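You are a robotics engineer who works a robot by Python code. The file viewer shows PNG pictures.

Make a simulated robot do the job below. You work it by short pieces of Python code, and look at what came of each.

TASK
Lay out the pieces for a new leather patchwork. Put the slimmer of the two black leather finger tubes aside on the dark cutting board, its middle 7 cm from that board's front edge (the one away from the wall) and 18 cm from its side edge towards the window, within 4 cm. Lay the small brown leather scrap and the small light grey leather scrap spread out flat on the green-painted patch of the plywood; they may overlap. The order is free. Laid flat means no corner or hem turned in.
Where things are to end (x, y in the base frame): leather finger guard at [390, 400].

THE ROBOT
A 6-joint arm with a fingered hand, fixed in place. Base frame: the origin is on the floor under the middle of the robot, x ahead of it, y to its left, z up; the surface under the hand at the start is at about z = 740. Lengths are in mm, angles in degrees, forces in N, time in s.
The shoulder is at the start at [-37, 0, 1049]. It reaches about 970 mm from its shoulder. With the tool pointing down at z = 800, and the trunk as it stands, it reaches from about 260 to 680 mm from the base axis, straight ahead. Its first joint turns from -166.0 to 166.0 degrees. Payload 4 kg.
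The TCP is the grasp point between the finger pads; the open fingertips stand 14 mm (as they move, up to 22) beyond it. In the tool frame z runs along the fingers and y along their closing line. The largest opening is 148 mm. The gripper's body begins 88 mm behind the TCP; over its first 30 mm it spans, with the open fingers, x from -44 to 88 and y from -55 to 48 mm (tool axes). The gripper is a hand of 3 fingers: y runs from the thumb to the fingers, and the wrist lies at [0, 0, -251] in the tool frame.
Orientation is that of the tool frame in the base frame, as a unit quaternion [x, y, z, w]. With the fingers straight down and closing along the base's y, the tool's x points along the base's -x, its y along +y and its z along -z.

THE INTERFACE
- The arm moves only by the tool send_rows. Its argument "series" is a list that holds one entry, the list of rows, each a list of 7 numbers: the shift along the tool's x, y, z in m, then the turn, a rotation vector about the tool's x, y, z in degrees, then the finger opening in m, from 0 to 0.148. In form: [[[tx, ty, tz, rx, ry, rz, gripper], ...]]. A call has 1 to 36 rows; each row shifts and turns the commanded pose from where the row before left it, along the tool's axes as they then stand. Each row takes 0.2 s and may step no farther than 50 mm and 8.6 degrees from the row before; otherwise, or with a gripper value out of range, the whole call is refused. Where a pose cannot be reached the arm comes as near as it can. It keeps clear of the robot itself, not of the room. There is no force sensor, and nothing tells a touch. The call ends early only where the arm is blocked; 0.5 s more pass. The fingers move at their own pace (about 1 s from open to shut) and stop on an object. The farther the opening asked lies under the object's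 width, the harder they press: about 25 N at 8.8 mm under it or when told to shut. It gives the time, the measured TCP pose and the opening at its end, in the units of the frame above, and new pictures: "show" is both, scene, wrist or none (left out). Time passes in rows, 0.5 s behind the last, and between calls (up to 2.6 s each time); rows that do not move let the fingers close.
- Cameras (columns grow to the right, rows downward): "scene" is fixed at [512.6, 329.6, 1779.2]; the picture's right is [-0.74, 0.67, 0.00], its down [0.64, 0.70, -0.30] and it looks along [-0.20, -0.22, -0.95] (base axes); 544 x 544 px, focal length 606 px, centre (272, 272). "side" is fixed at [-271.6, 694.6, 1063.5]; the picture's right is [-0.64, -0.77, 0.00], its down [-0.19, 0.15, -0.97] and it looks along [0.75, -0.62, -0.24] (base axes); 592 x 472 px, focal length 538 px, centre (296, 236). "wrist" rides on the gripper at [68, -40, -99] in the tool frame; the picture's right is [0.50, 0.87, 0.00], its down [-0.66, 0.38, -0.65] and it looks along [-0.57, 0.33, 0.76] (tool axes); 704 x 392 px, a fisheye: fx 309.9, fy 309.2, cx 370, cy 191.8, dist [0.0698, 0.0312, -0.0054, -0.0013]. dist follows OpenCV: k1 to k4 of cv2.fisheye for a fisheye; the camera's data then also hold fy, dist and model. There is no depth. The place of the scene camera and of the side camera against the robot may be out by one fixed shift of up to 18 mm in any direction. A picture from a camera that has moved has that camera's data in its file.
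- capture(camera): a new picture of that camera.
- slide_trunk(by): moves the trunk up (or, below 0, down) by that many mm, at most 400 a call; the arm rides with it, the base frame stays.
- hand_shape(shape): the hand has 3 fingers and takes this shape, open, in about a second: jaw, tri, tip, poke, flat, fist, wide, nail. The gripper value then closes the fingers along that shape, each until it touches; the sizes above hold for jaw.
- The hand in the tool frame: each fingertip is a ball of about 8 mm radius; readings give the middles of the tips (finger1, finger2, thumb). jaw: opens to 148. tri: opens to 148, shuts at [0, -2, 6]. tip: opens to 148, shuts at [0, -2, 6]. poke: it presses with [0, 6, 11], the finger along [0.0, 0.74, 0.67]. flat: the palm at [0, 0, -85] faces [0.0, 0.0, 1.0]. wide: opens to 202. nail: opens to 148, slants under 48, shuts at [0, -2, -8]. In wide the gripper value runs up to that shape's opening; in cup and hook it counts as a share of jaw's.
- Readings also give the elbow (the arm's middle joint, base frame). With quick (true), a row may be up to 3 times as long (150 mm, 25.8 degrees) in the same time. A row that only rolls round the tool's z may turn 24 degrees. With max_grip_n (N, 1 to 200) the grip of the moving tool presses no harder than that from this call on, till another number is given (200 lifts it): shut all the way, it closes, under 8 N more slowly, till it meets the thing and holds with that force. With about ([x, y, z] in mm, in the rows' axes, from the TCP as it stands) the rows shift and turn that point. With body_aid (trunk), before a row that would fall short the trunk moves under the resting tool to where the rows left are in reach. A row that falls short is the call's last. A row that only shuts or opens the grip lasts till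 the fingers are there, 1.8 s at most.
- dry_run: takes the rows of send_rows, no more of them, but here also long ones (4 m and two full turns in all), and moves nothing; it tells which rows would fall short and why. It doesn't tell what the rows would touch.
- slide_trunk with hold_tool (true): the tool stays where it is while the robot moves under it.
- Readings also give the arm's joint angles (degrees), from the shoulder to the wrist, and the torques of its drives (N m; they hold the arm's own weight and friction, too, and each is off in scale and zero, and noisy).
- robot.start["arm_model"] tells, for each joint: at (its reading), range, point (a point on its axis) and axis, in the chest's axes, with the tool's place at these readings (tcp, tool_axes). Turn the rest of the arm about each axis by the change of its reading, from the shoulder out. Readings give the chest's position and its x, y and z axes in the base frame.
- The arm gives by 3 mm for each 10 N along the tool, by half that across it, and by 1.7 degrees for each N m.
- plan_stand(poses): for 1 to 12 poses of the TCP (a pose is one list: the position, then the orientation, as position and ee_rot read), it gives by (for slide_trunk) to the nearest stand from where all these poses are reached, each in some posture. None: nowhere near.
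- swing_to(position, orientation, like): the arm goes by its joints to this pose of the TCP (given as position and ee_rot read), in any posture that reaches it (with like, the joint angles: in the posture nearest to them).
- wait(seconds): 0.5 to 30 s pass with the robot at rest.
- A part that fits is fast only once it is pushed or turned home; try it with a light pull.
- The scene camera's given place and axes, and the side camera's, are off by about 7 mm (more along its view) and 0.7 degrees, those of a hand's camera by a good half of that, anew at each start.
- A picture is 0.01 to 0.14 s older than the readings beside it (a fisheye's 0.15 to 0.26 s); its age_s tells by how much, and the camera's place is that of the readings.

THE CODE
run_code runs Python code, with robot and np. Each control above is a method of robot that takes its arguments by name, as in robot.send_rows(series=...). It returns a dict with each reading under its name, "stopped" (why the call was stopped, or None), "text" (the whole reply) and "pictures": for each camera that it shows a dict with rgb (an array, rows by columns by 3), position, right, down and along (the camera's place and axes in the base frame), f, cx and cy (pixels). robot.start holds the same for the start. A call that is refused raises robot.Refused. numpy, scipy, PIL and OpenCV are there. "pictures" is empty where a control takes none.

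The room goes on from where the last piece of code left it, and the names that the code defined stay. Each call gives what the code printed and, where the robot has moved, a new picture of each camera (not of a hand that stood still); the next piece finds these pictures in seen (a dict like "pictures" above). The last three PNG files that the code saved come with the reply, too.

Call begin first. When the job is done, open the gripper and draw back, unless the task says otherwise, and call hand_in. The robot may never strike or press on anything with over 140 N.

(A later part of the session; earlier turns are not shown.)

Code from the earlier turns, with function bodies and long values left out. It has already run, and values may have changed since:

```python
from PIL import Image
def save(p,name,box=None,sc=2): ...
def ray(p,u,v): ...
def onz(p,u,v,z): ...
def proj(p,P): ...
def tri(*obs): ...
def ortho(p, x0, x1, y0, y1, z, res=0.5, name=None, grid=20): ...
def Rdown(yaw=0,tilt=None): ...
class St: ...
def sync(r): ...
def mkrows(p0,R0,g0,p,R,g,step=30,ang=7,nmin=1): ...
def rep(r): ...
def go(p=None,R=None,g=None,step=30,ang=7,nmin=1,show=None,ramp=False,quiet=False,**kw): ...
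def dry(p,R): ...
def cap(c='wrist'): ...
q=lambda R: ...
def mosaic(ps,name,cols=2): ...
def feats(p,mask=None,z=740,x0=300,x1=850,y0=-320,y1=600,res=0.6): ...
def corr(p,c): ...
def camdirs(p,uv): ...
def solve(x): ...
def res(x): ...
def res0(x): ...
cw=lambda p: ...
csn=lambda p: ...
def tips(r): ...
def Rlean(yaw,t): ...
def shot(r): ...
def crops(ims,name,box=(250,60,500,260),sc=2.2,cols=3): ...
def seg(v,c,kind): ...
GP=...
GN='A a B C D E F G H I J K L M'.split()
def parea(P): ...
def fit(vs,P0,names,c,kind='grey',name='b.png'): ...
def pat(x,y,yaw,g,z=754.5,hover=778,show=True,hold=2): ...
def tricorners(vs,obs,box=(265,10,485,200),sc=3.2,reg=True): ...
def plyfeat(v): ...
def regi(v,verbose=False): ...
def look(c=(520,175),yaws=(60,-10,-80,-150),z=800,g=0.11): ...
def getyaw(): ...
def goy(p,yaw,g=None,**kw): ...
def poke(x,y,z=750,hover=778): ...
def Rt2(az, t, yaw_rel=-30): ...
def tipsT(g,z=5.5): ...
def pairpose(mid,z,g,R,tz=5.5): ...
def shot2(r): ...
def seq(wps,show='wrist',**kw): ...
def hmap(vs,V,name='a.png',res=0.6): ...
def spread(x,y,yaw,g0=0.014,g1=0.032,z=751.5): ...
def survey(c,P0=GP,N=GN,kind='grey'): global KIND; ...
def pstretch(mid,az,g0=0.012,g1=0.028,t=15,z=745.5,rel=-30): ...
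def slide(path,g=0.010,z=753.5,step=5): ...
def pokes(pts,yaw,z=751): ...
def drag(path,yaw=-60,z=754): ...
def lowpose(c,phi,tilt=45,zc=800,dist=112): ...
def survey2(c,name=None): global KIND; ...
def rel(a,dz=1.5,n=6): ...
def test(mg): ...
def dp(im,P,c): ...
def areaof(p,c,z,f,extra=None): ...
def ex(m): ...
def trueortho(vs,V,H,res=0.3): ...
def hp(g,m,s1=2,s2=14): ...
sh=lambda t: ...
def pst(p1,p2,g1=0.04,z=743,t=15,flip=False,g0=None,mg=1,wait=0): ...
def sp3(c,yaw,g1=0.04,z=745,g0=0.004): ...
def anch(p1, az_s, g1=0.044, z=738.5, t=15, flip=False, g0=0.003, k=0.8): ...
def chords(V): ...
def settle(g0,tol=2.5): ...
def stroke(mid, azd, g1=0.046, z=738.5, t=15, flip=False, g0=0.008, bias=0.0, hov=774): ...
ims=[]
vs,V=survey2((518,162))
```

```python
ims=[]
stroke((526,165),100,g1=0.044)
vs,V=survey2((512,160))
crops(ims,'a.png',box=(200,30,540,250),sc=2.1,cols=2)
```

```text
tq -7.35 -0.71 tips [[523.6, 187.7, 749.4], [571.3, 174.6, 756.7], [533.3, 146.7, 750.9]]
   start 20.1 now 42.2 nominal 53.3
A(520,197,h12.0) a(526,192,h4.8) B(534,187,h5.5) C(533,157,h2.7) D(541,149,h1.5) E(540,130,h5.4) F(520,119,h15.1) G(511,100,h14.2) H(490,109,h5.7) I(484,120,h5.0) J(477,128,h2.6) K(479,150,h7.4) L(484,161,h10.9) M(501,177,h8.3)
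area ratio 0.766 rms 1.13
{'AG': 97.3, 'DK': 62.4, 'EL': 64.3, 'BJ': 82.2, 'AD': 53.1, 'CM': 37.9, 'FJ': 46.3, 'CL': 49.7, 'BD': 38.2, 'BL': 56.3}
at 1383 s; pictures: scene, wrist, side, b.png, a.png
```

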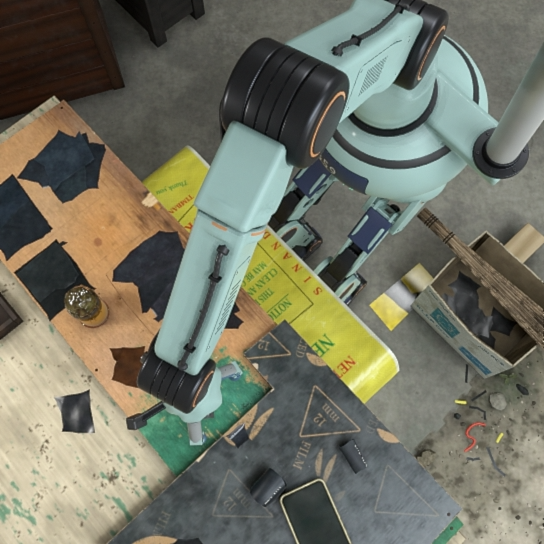

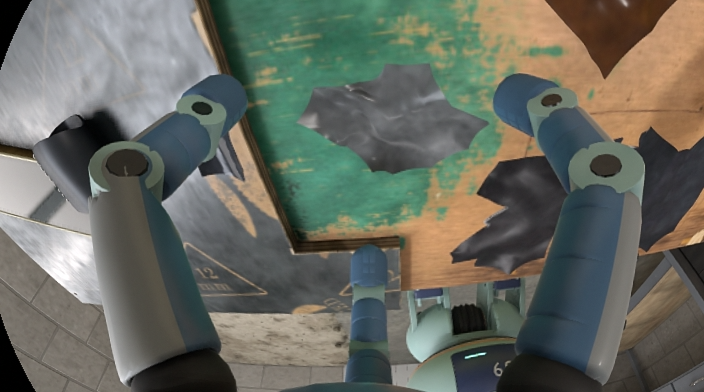

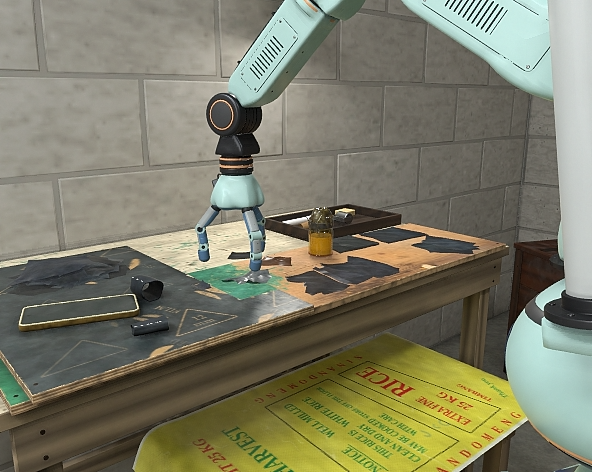

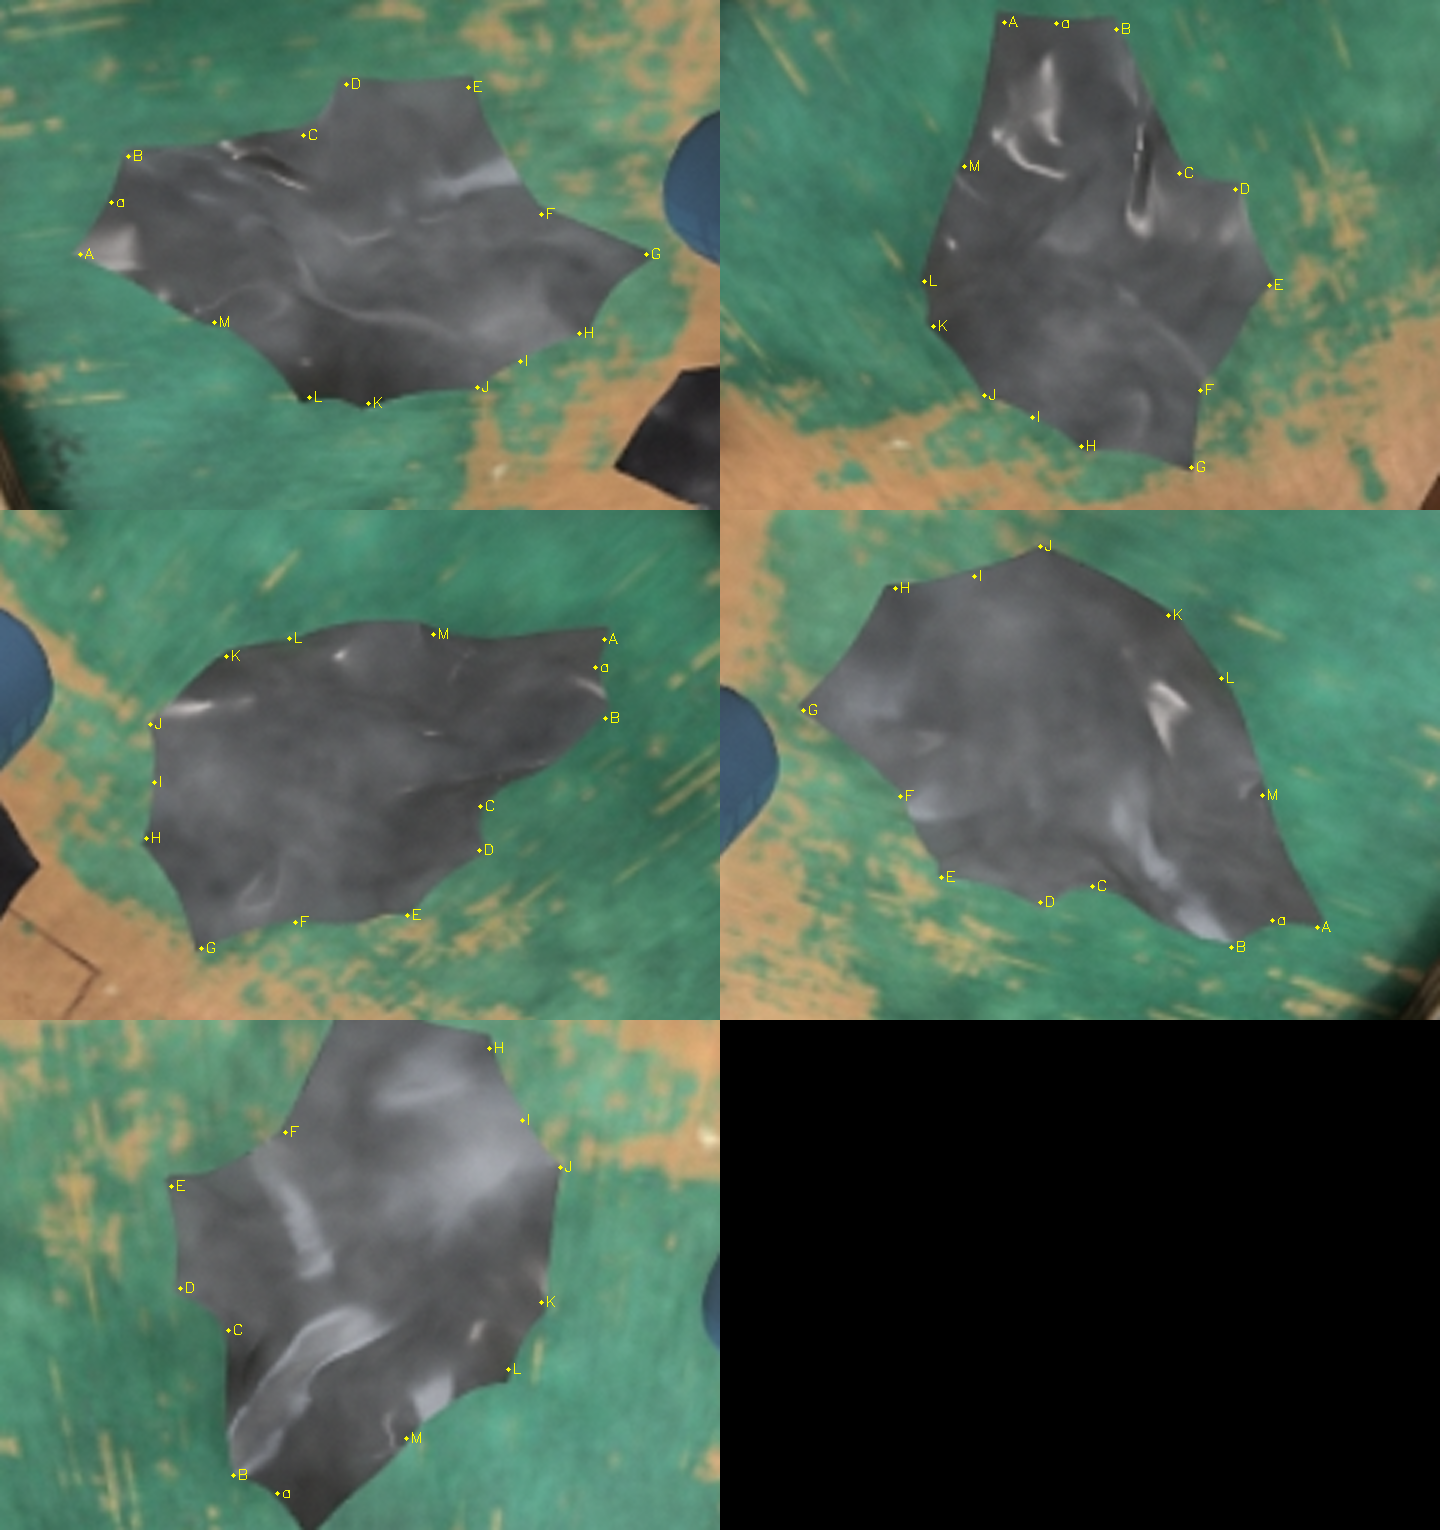

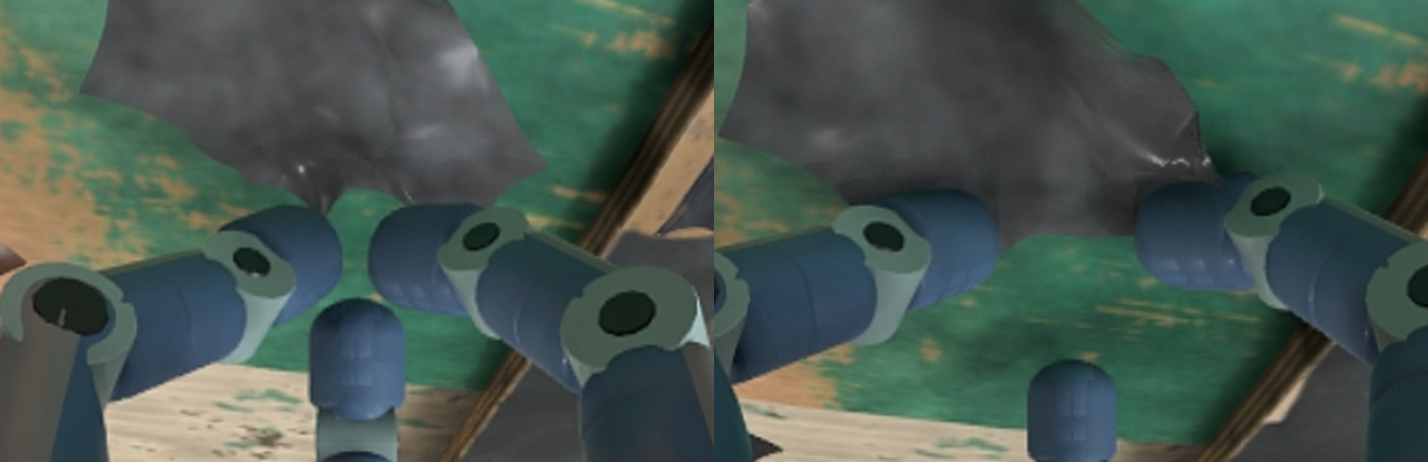

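```python
ims=[]
stroke((510,151),-27,g1=0.05)
vs,V=survey2((508,152))
crops(ims,'a.png',box=(200,30,540,250),sc=2.1,cols=2)
```

```text
tq -8.75 -0.57 tips [[534.2, 143.6, 750.6], [490.5, 111.7, 758.5], [490.7, 164.7, 751.0]]
   start 20.4 now 48.3 nominal 58.5
A(509,197,h19.4) a(517,191,h13.8) B(524,186,h15.4) C(519,164,h4.3) D(531,153,h1.4) E(532,134,h3.5) F(512,122,h11.7) G(502,103,h6.8) H(481,112,h1.8) I(476,121,h2.9) J(468,132,h0.5) K(468,153,h8.6) L(470,167,h5.6) M(490,182,h10.7)
area ratio 0.773 rms 0.99
{'AG': 95.7, 'DK': 62.5, 'EL': 70.4, 'BJ': 79.4, 'AD': 52.7, 'CM': 34.8, 'FJ': 46.3, 'CL': 48.5, 'BD': 36.9, 'BL': 57.8}
at 1406 s; pictures: scene, wrist, side, b.png, a.png
```

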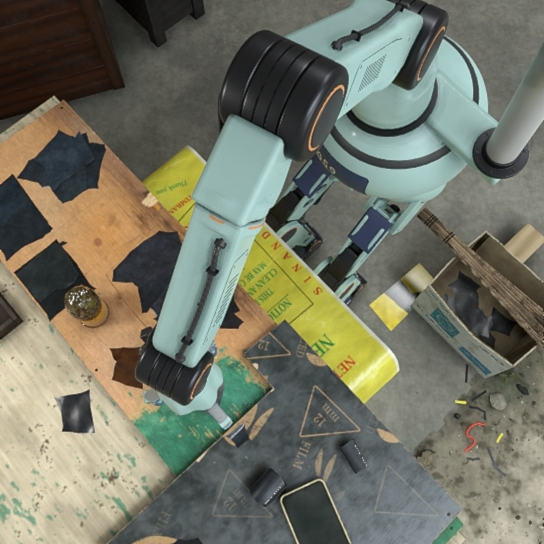

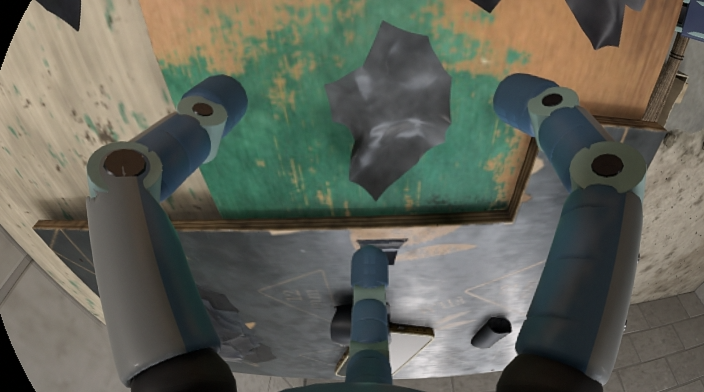

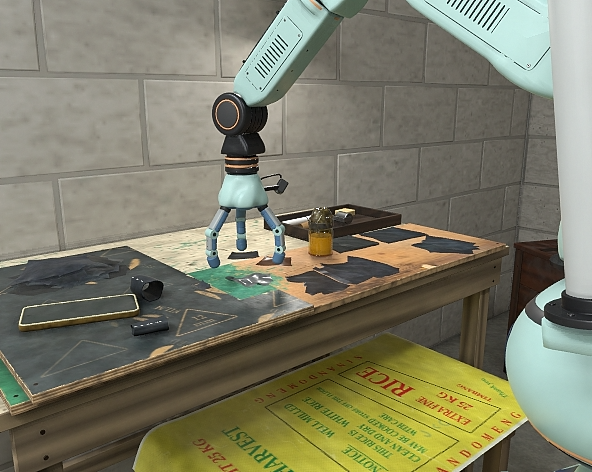

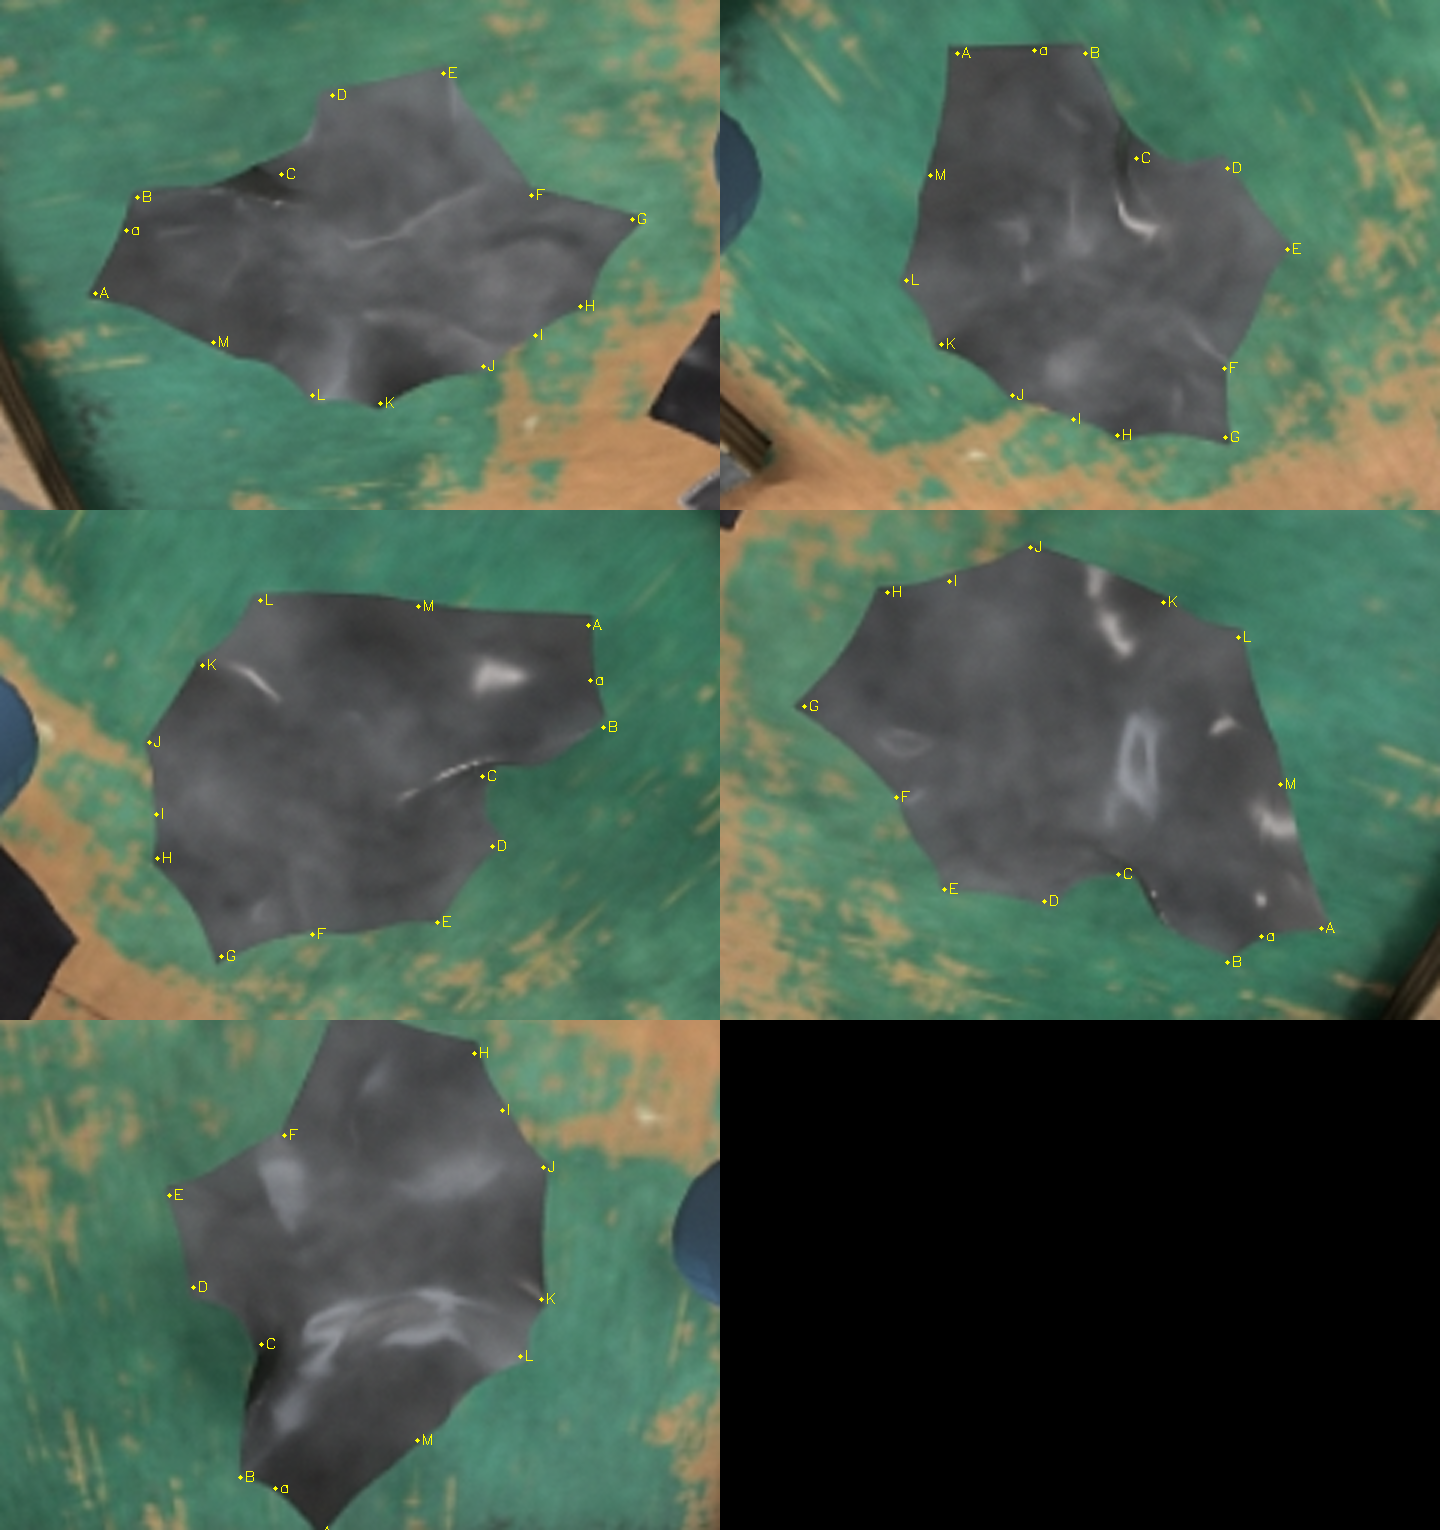

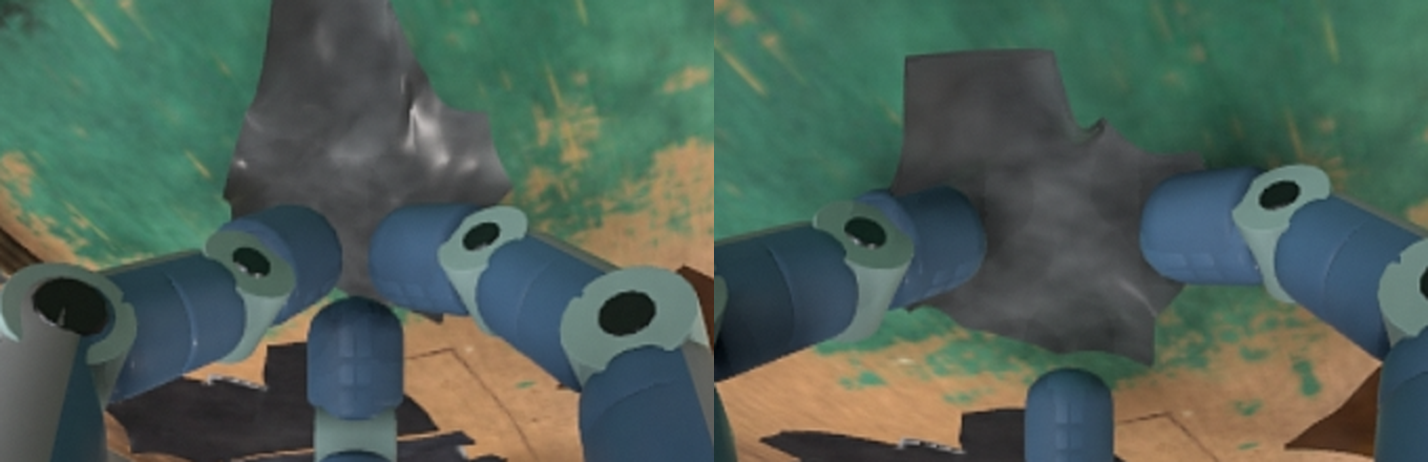

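```python
ims=[]
stroke((505,157),82,g1=0.058,hov=778)
vs,V=survey2((504,152))
crops(ims,'a.png',box=(200,30,540,250),sc=2.1,cols=2)
```

```text
tq -6.26 1.01 tips [[509.3, 186.7, 750.4], [557.9, 154.2, 760.6], [501.2, 131.0, 750.9]]
   start 20.3 now 56.3 nominal 65.5
A(511,194,h11.7) a(518,186,h11.7) B(524,181,h14.2) C(521,157,h5.8) D(531,145,h4.7) E(532,126,h1.8) F(511,115,h7.8) G(500,96,h7.8) H(479,105,h2.3) I(473,118,h4.3) J(467,126,h2.6) K(470,148,h11.2) L(472,161,h6.6) M(490,176,h6.2)
area ratio 0.799 rms 0.97
{'AG': 98.7, 'DK': 62.3, 'EL': 69.6, 'BJ': 80.5, 'AD': 53.9, 'CM': 36.2, 'FJ': 46.3, 'CL': 49.7, 'BD': 38.5, 'BL': 56.7}
at 1429 s; pictures: scene, wrist, side, b.png, a.png
```

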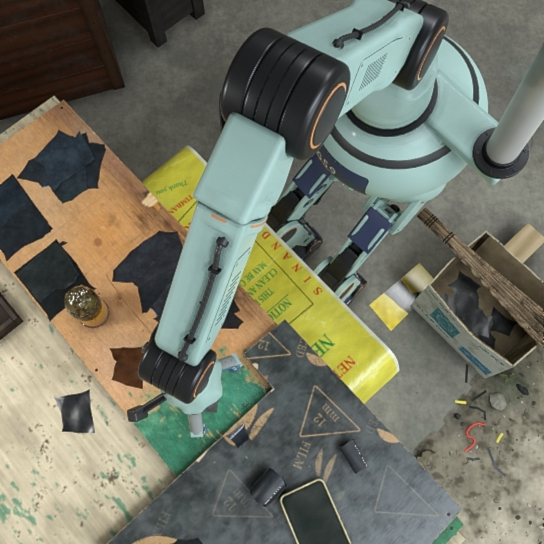

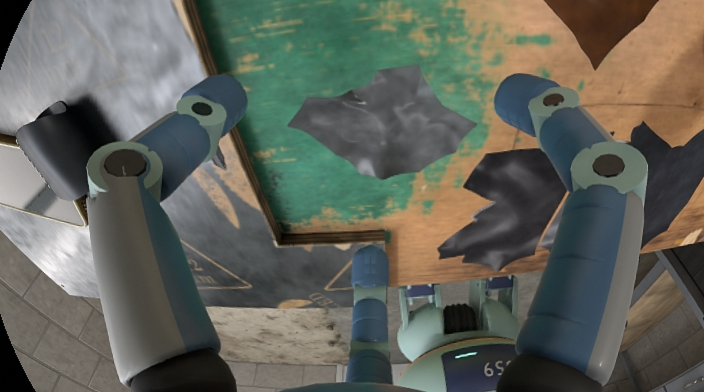

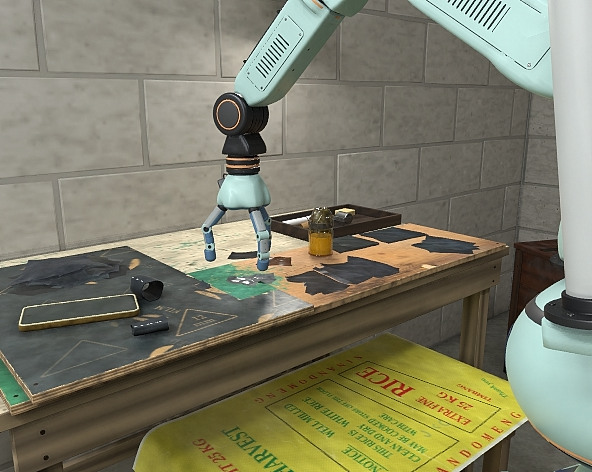

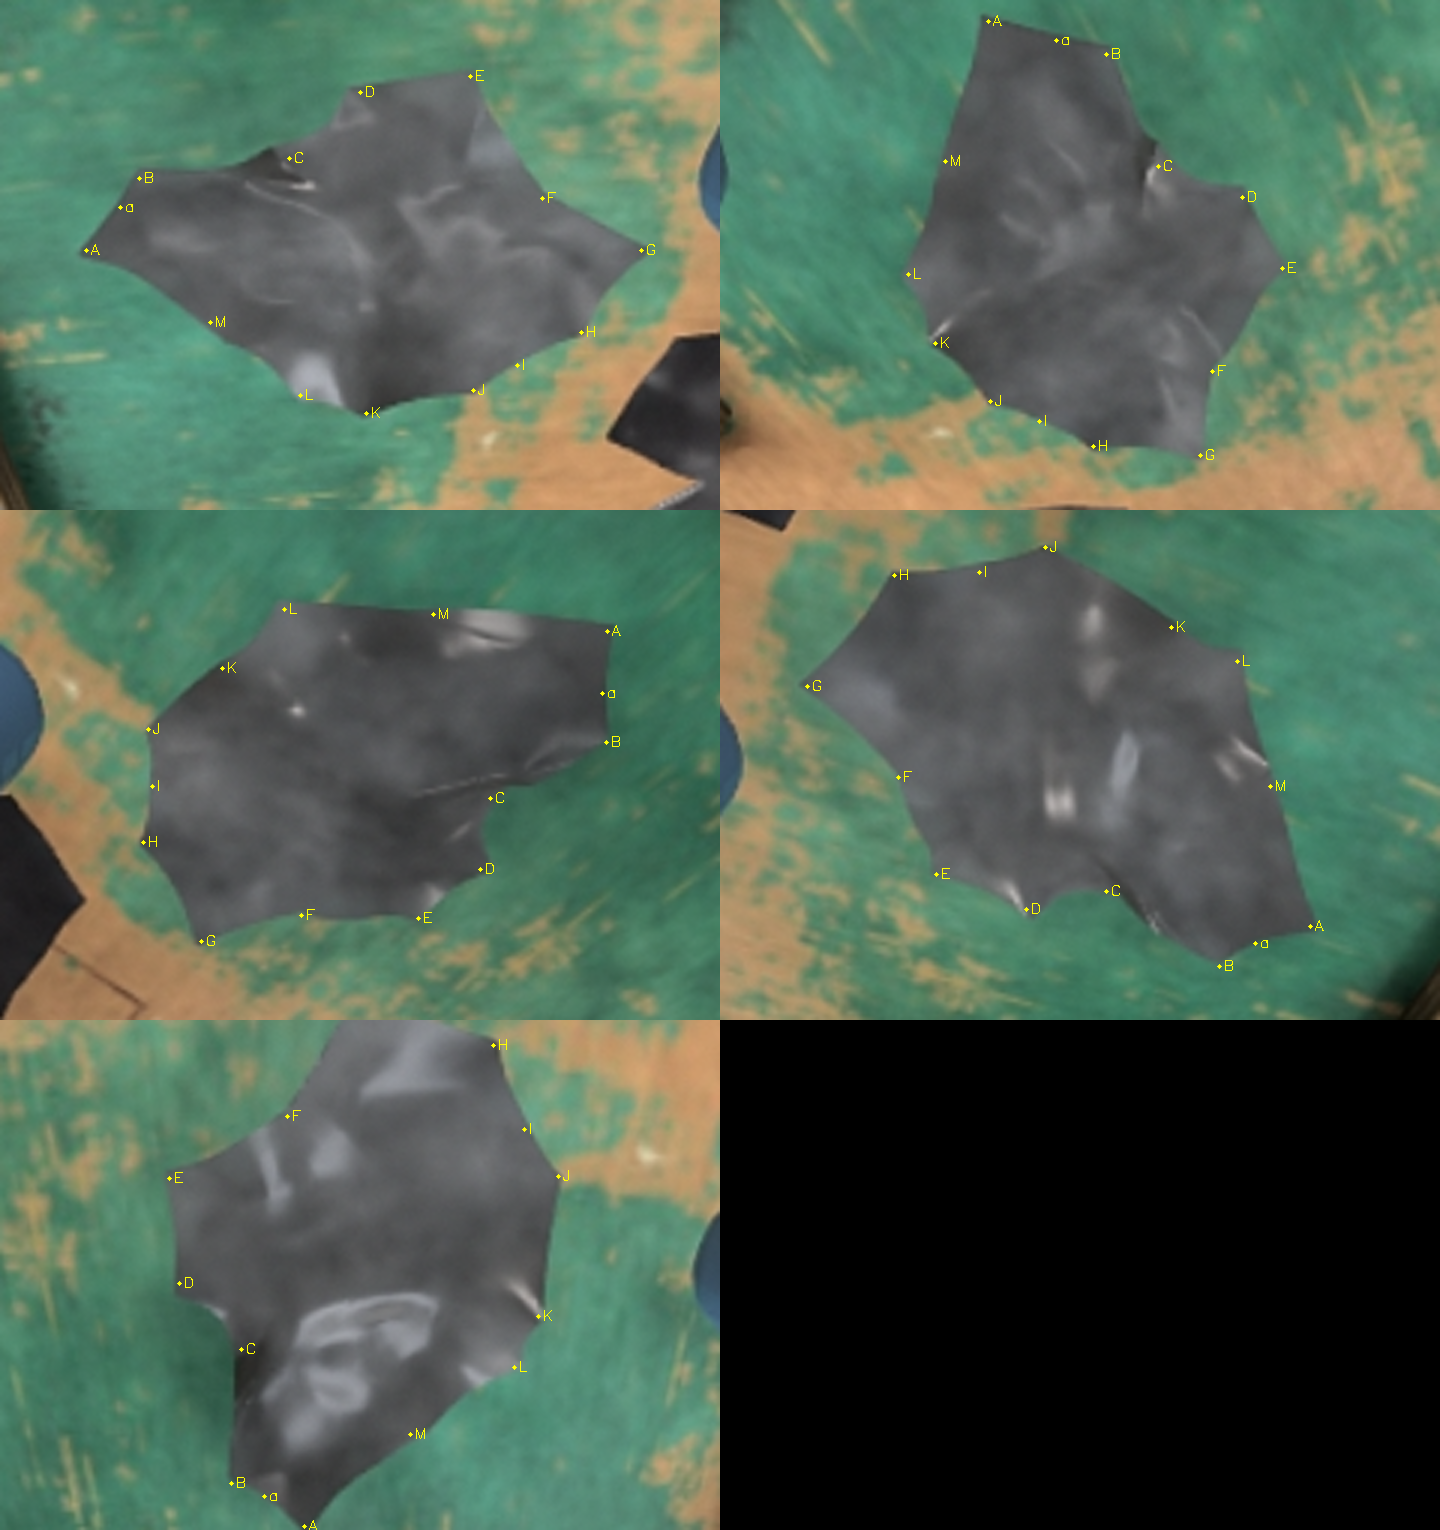

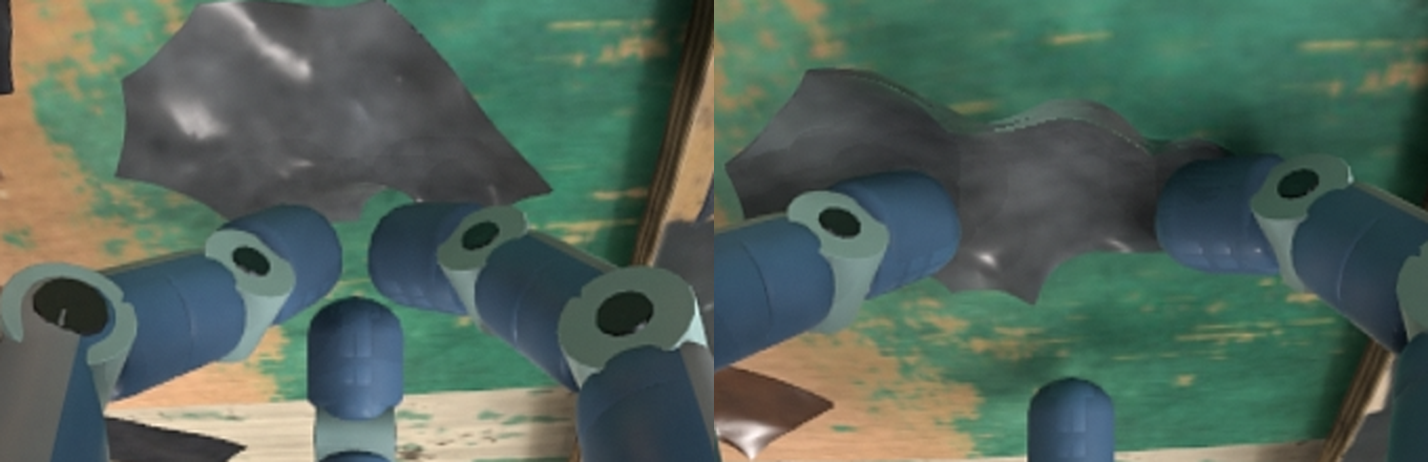

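```python
ims=[]
stroke((499,152),84,g1=0.058,flip=True,bias=6)
vs,V=survey2((500,155))
crops(ims,'a.png',box=(200,30,540,250),sc=2.1,cols=2)
```

```text
tq -5.76 -1.88 tips [[500.9, 118.9, 749.5], [448.1, 163.6, 761.2], [513.1, 200.7, 749.9]]
   start 19.9 now 82.7 nominal 65.5
A(509,186,h8.4) a(516,178,h7.8) B(521,173,h9.8) C(519,147,h3.6) D(529,136,h4.2) E(530,118,h1.8) F(509,106,h9.4) G(498,89,h12.5) H(475,97,h5.4) I(473,105,h5.5) J(464,118,h5.2) K(468,140,h10.4) L(471,152,h8.3) M(490,171,h1.6)
area ratio 0.797 rms 1.76
{'AG': 97.6, 'DK': 62.0, 'EL': 68.6, 'BJ': 79.5, 'AD': 54.2, 'CM': 37.7, 'FJ': 46.4, 'CL': 48.7, 'BD': 38.0, 'BL': 54.5}
at 1449 s; pictures: scene, wrist, side, b.png, a.png
```

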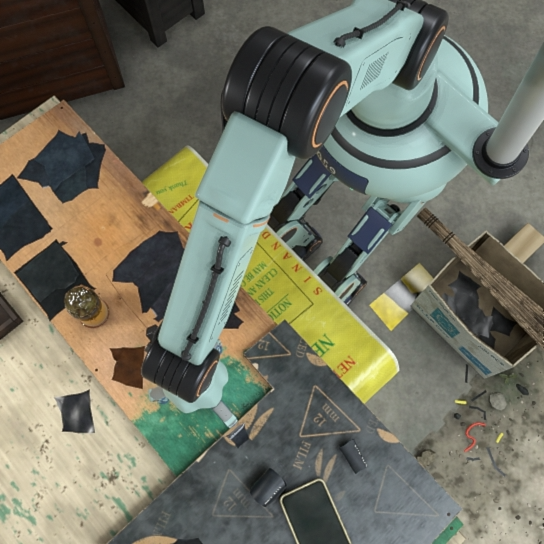

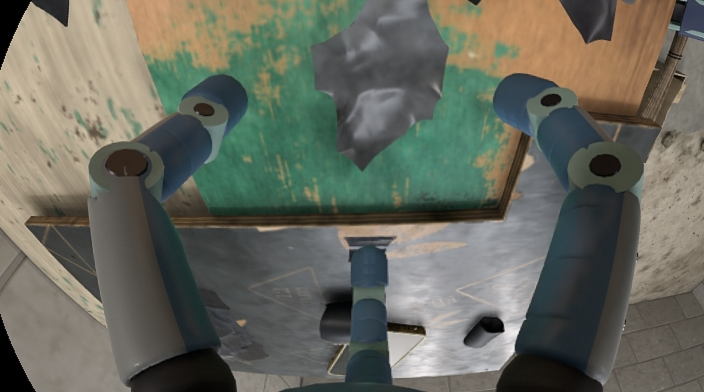

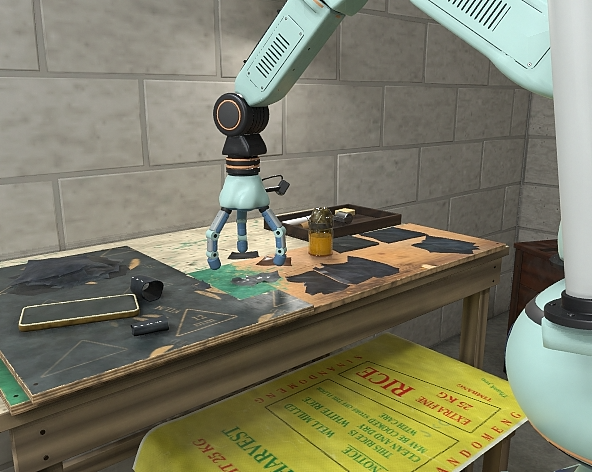

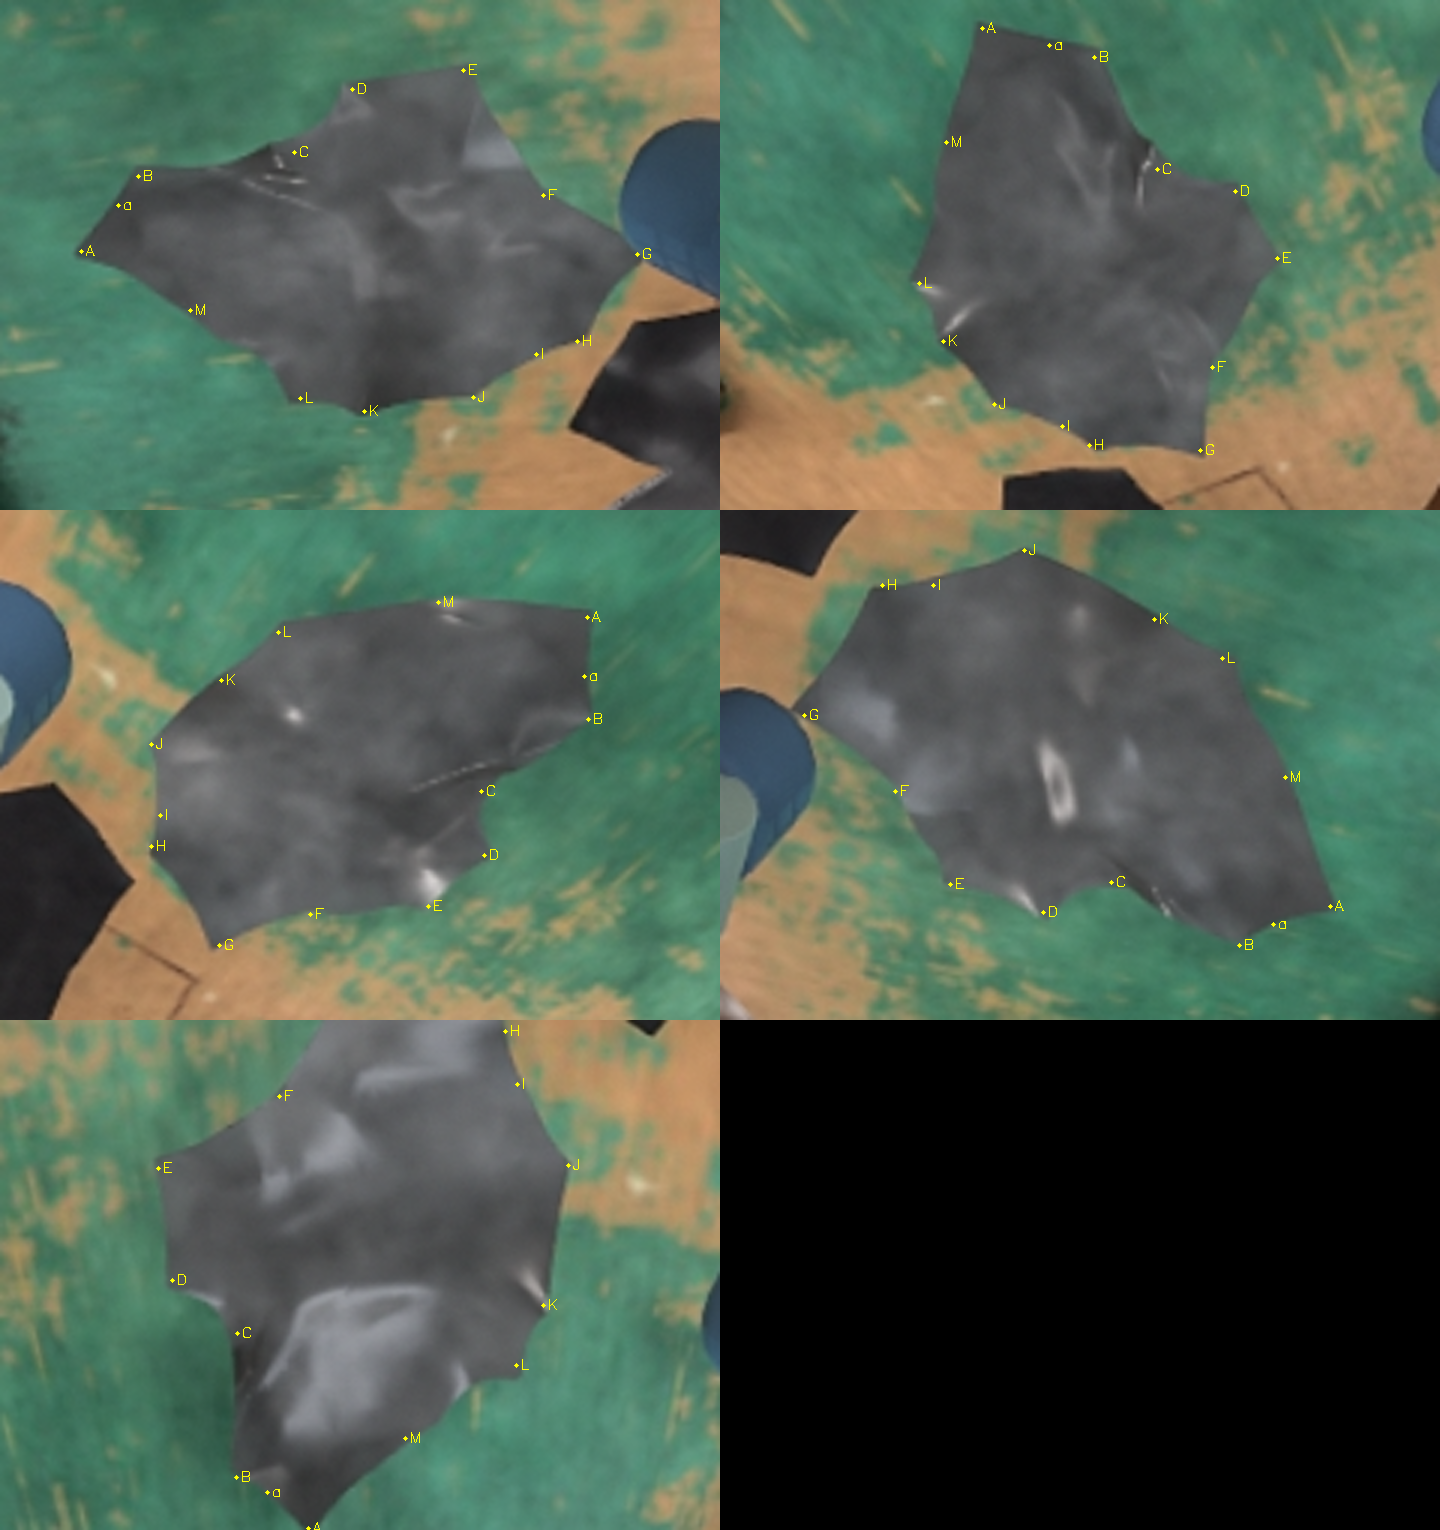

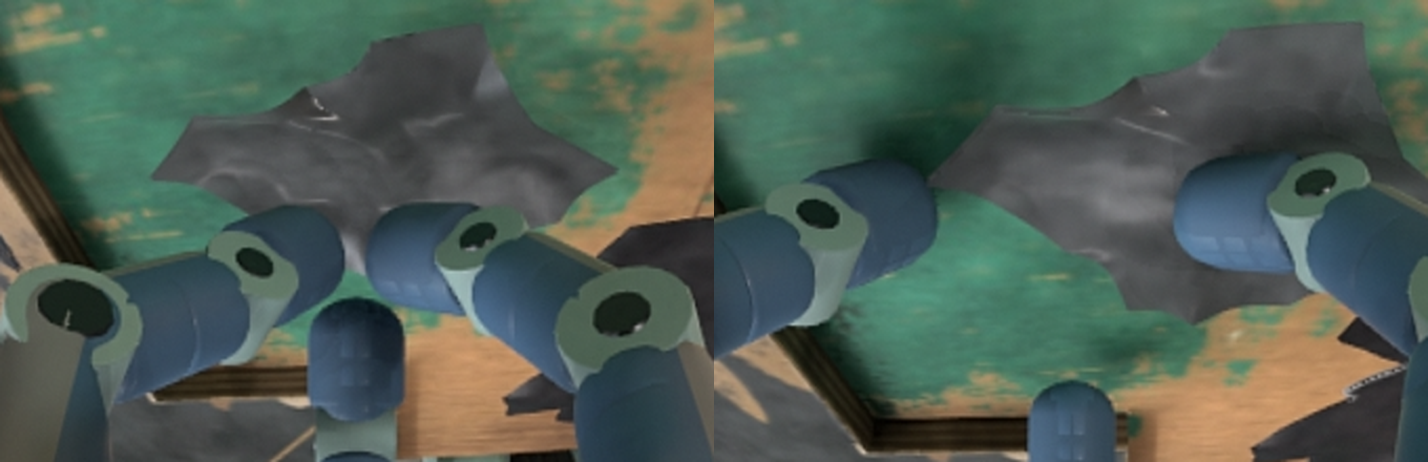

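```python
ims=[]
goy([500,150,808],-30,max_grip_n=200)
drag([(496,140),(496,169)],yaw=-30)
vs,V,H=survey((497,165)); chords(V)
```

```text
tq -15.04 -4.46 tips [[487.7, 185.1, 788.6], [515.9, 167.8, 787.1], [496.9, 168.3, 748.9]]
A(509,213,h8.4) a(516,205,h7.4) B(521,199,h9.8) C(519,174,h3.5) D(530,162,h4.1) E(530,144,h1.8) F(509,132,h8.9) G(498,114,h11.1) H(476,123,h5.7) I(473,132,h6.6) J(465,145,h4.4) K(468,165,h10.4) L(471,178,h8.5) M(489,196,h1.6)
area ratio 0.799 rms 0.96
height pct 50/90/max [ 3.  6. 11.]
{'AG': 99.4, 'DK': 62.3, 'EL': 68.0, 'BJ': 78.6, 'AD': 54.8, 'CM': 37.7, 'FJ': 46.1, 'CL': 48.7, 'BD': 38.5, 'BL': 54.5}
at 1476 s; pictures: scene, wrist, side, b.png, a.png
```

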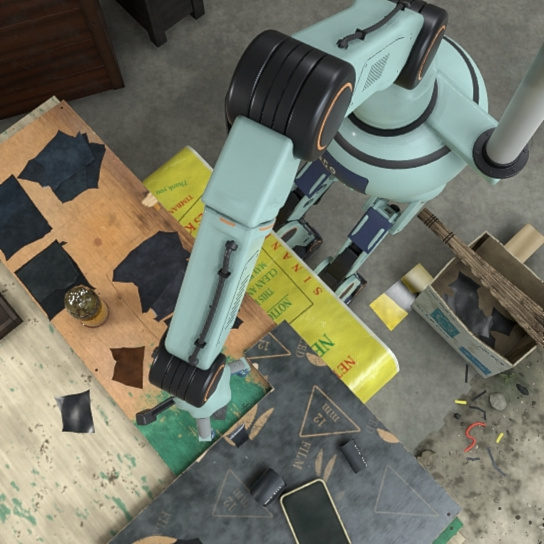

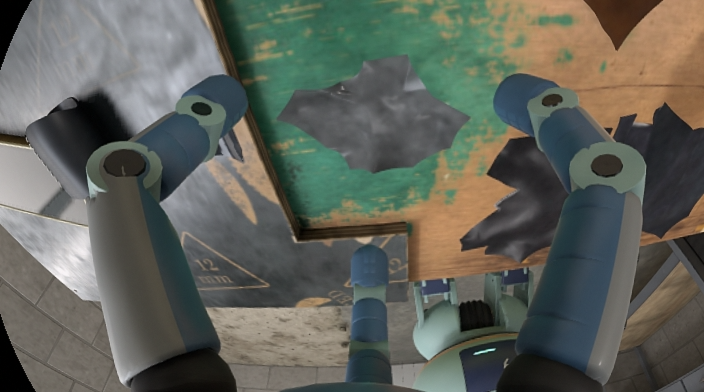

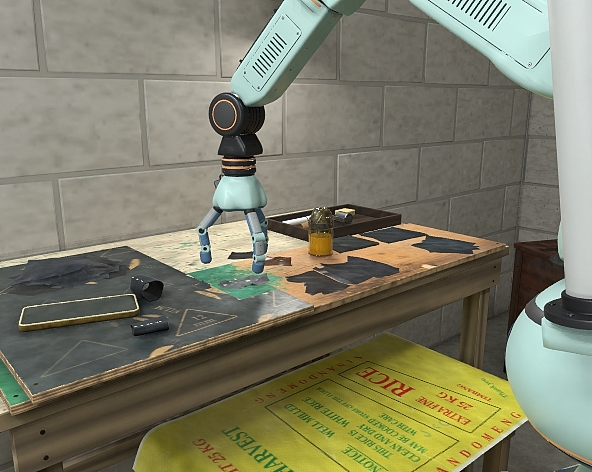

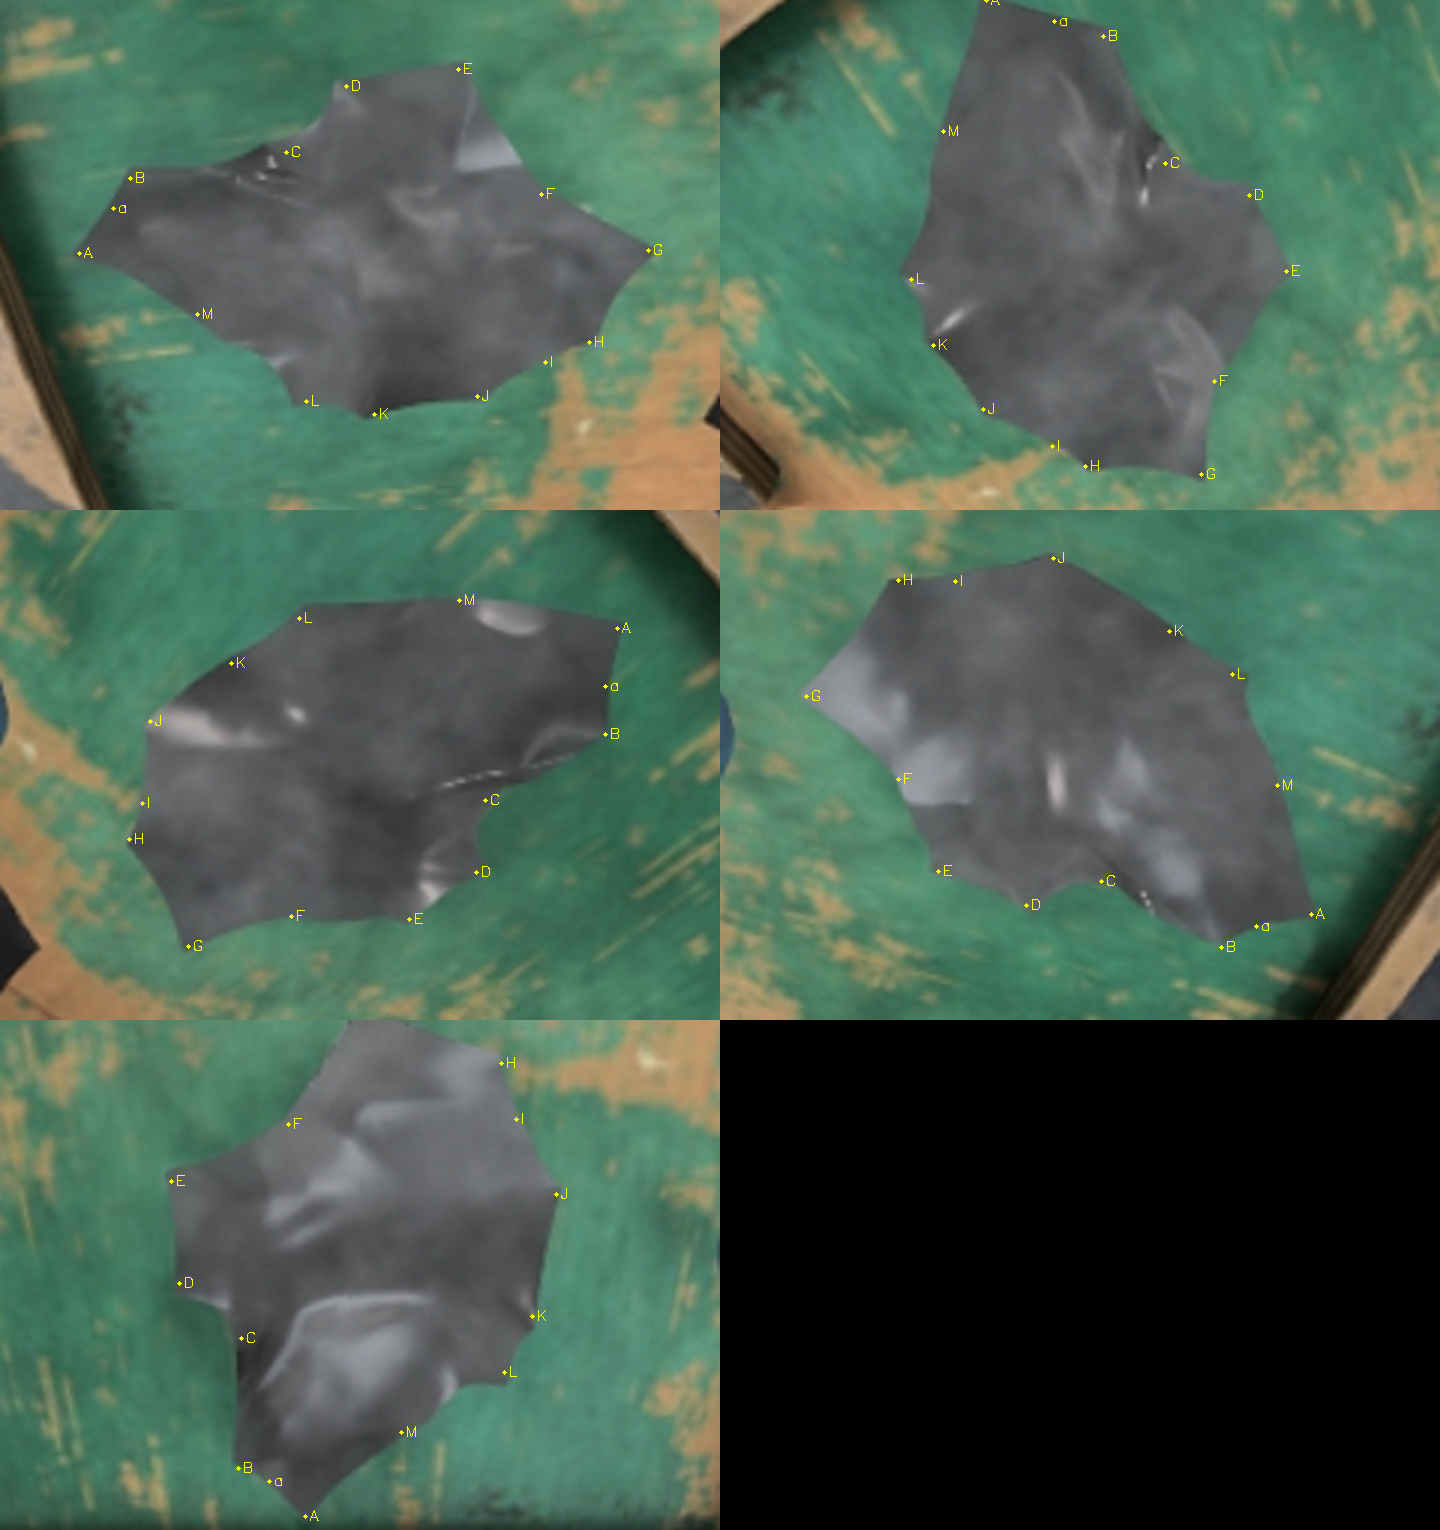

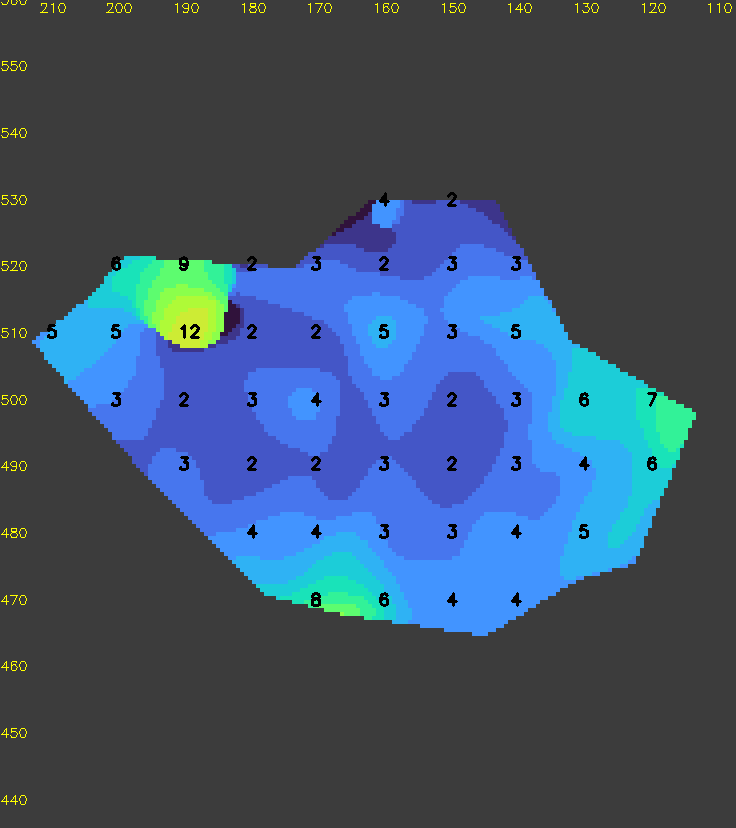

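```python
go([497,165,815],g=0.03,nmin=4,quiet=True,max_grip_n=200)
out=[]
for phi in (-30,5):
    p,R,psi=lowpose((517,180),phi,tilt=42,zc=806,dist=112)
    t=dry(p,R);print(phi,t[:120])
    if t.startswith('every'):
        go(p+[0,0,18],R,ang=6,quiet=True); r=go(p,step=8,quiet=True);print(np.round(tips(r)[:,2]))
        v1=cw(cap());out.append(np.array(Image.fromarray(v1['rgb']).crop((230,0,530,150)).rotate(180).resize((1200,600),Image.LANCZOS)))
        go(p+[0,0,20],quiet=True)
go([505,170,815],Rdown(-215),ang=6,quiet=True)
mosaic(out,'a.png',1)
```

```text
-30 every row is in reach
fingertips at the last pose, as now bent (base frame): [[500.0, 164.0, 770.0], [487.0, 199.0, 796.
[771. 793. 770.]
5 would fall short: row 3, 4, 5 (row 3: joint 5 at its end (1 is at the shoulder); short by 3.0 mm and 4.0 degrees; no cle
at 1483 s; pictures: scene, wrist, side, a.png
```

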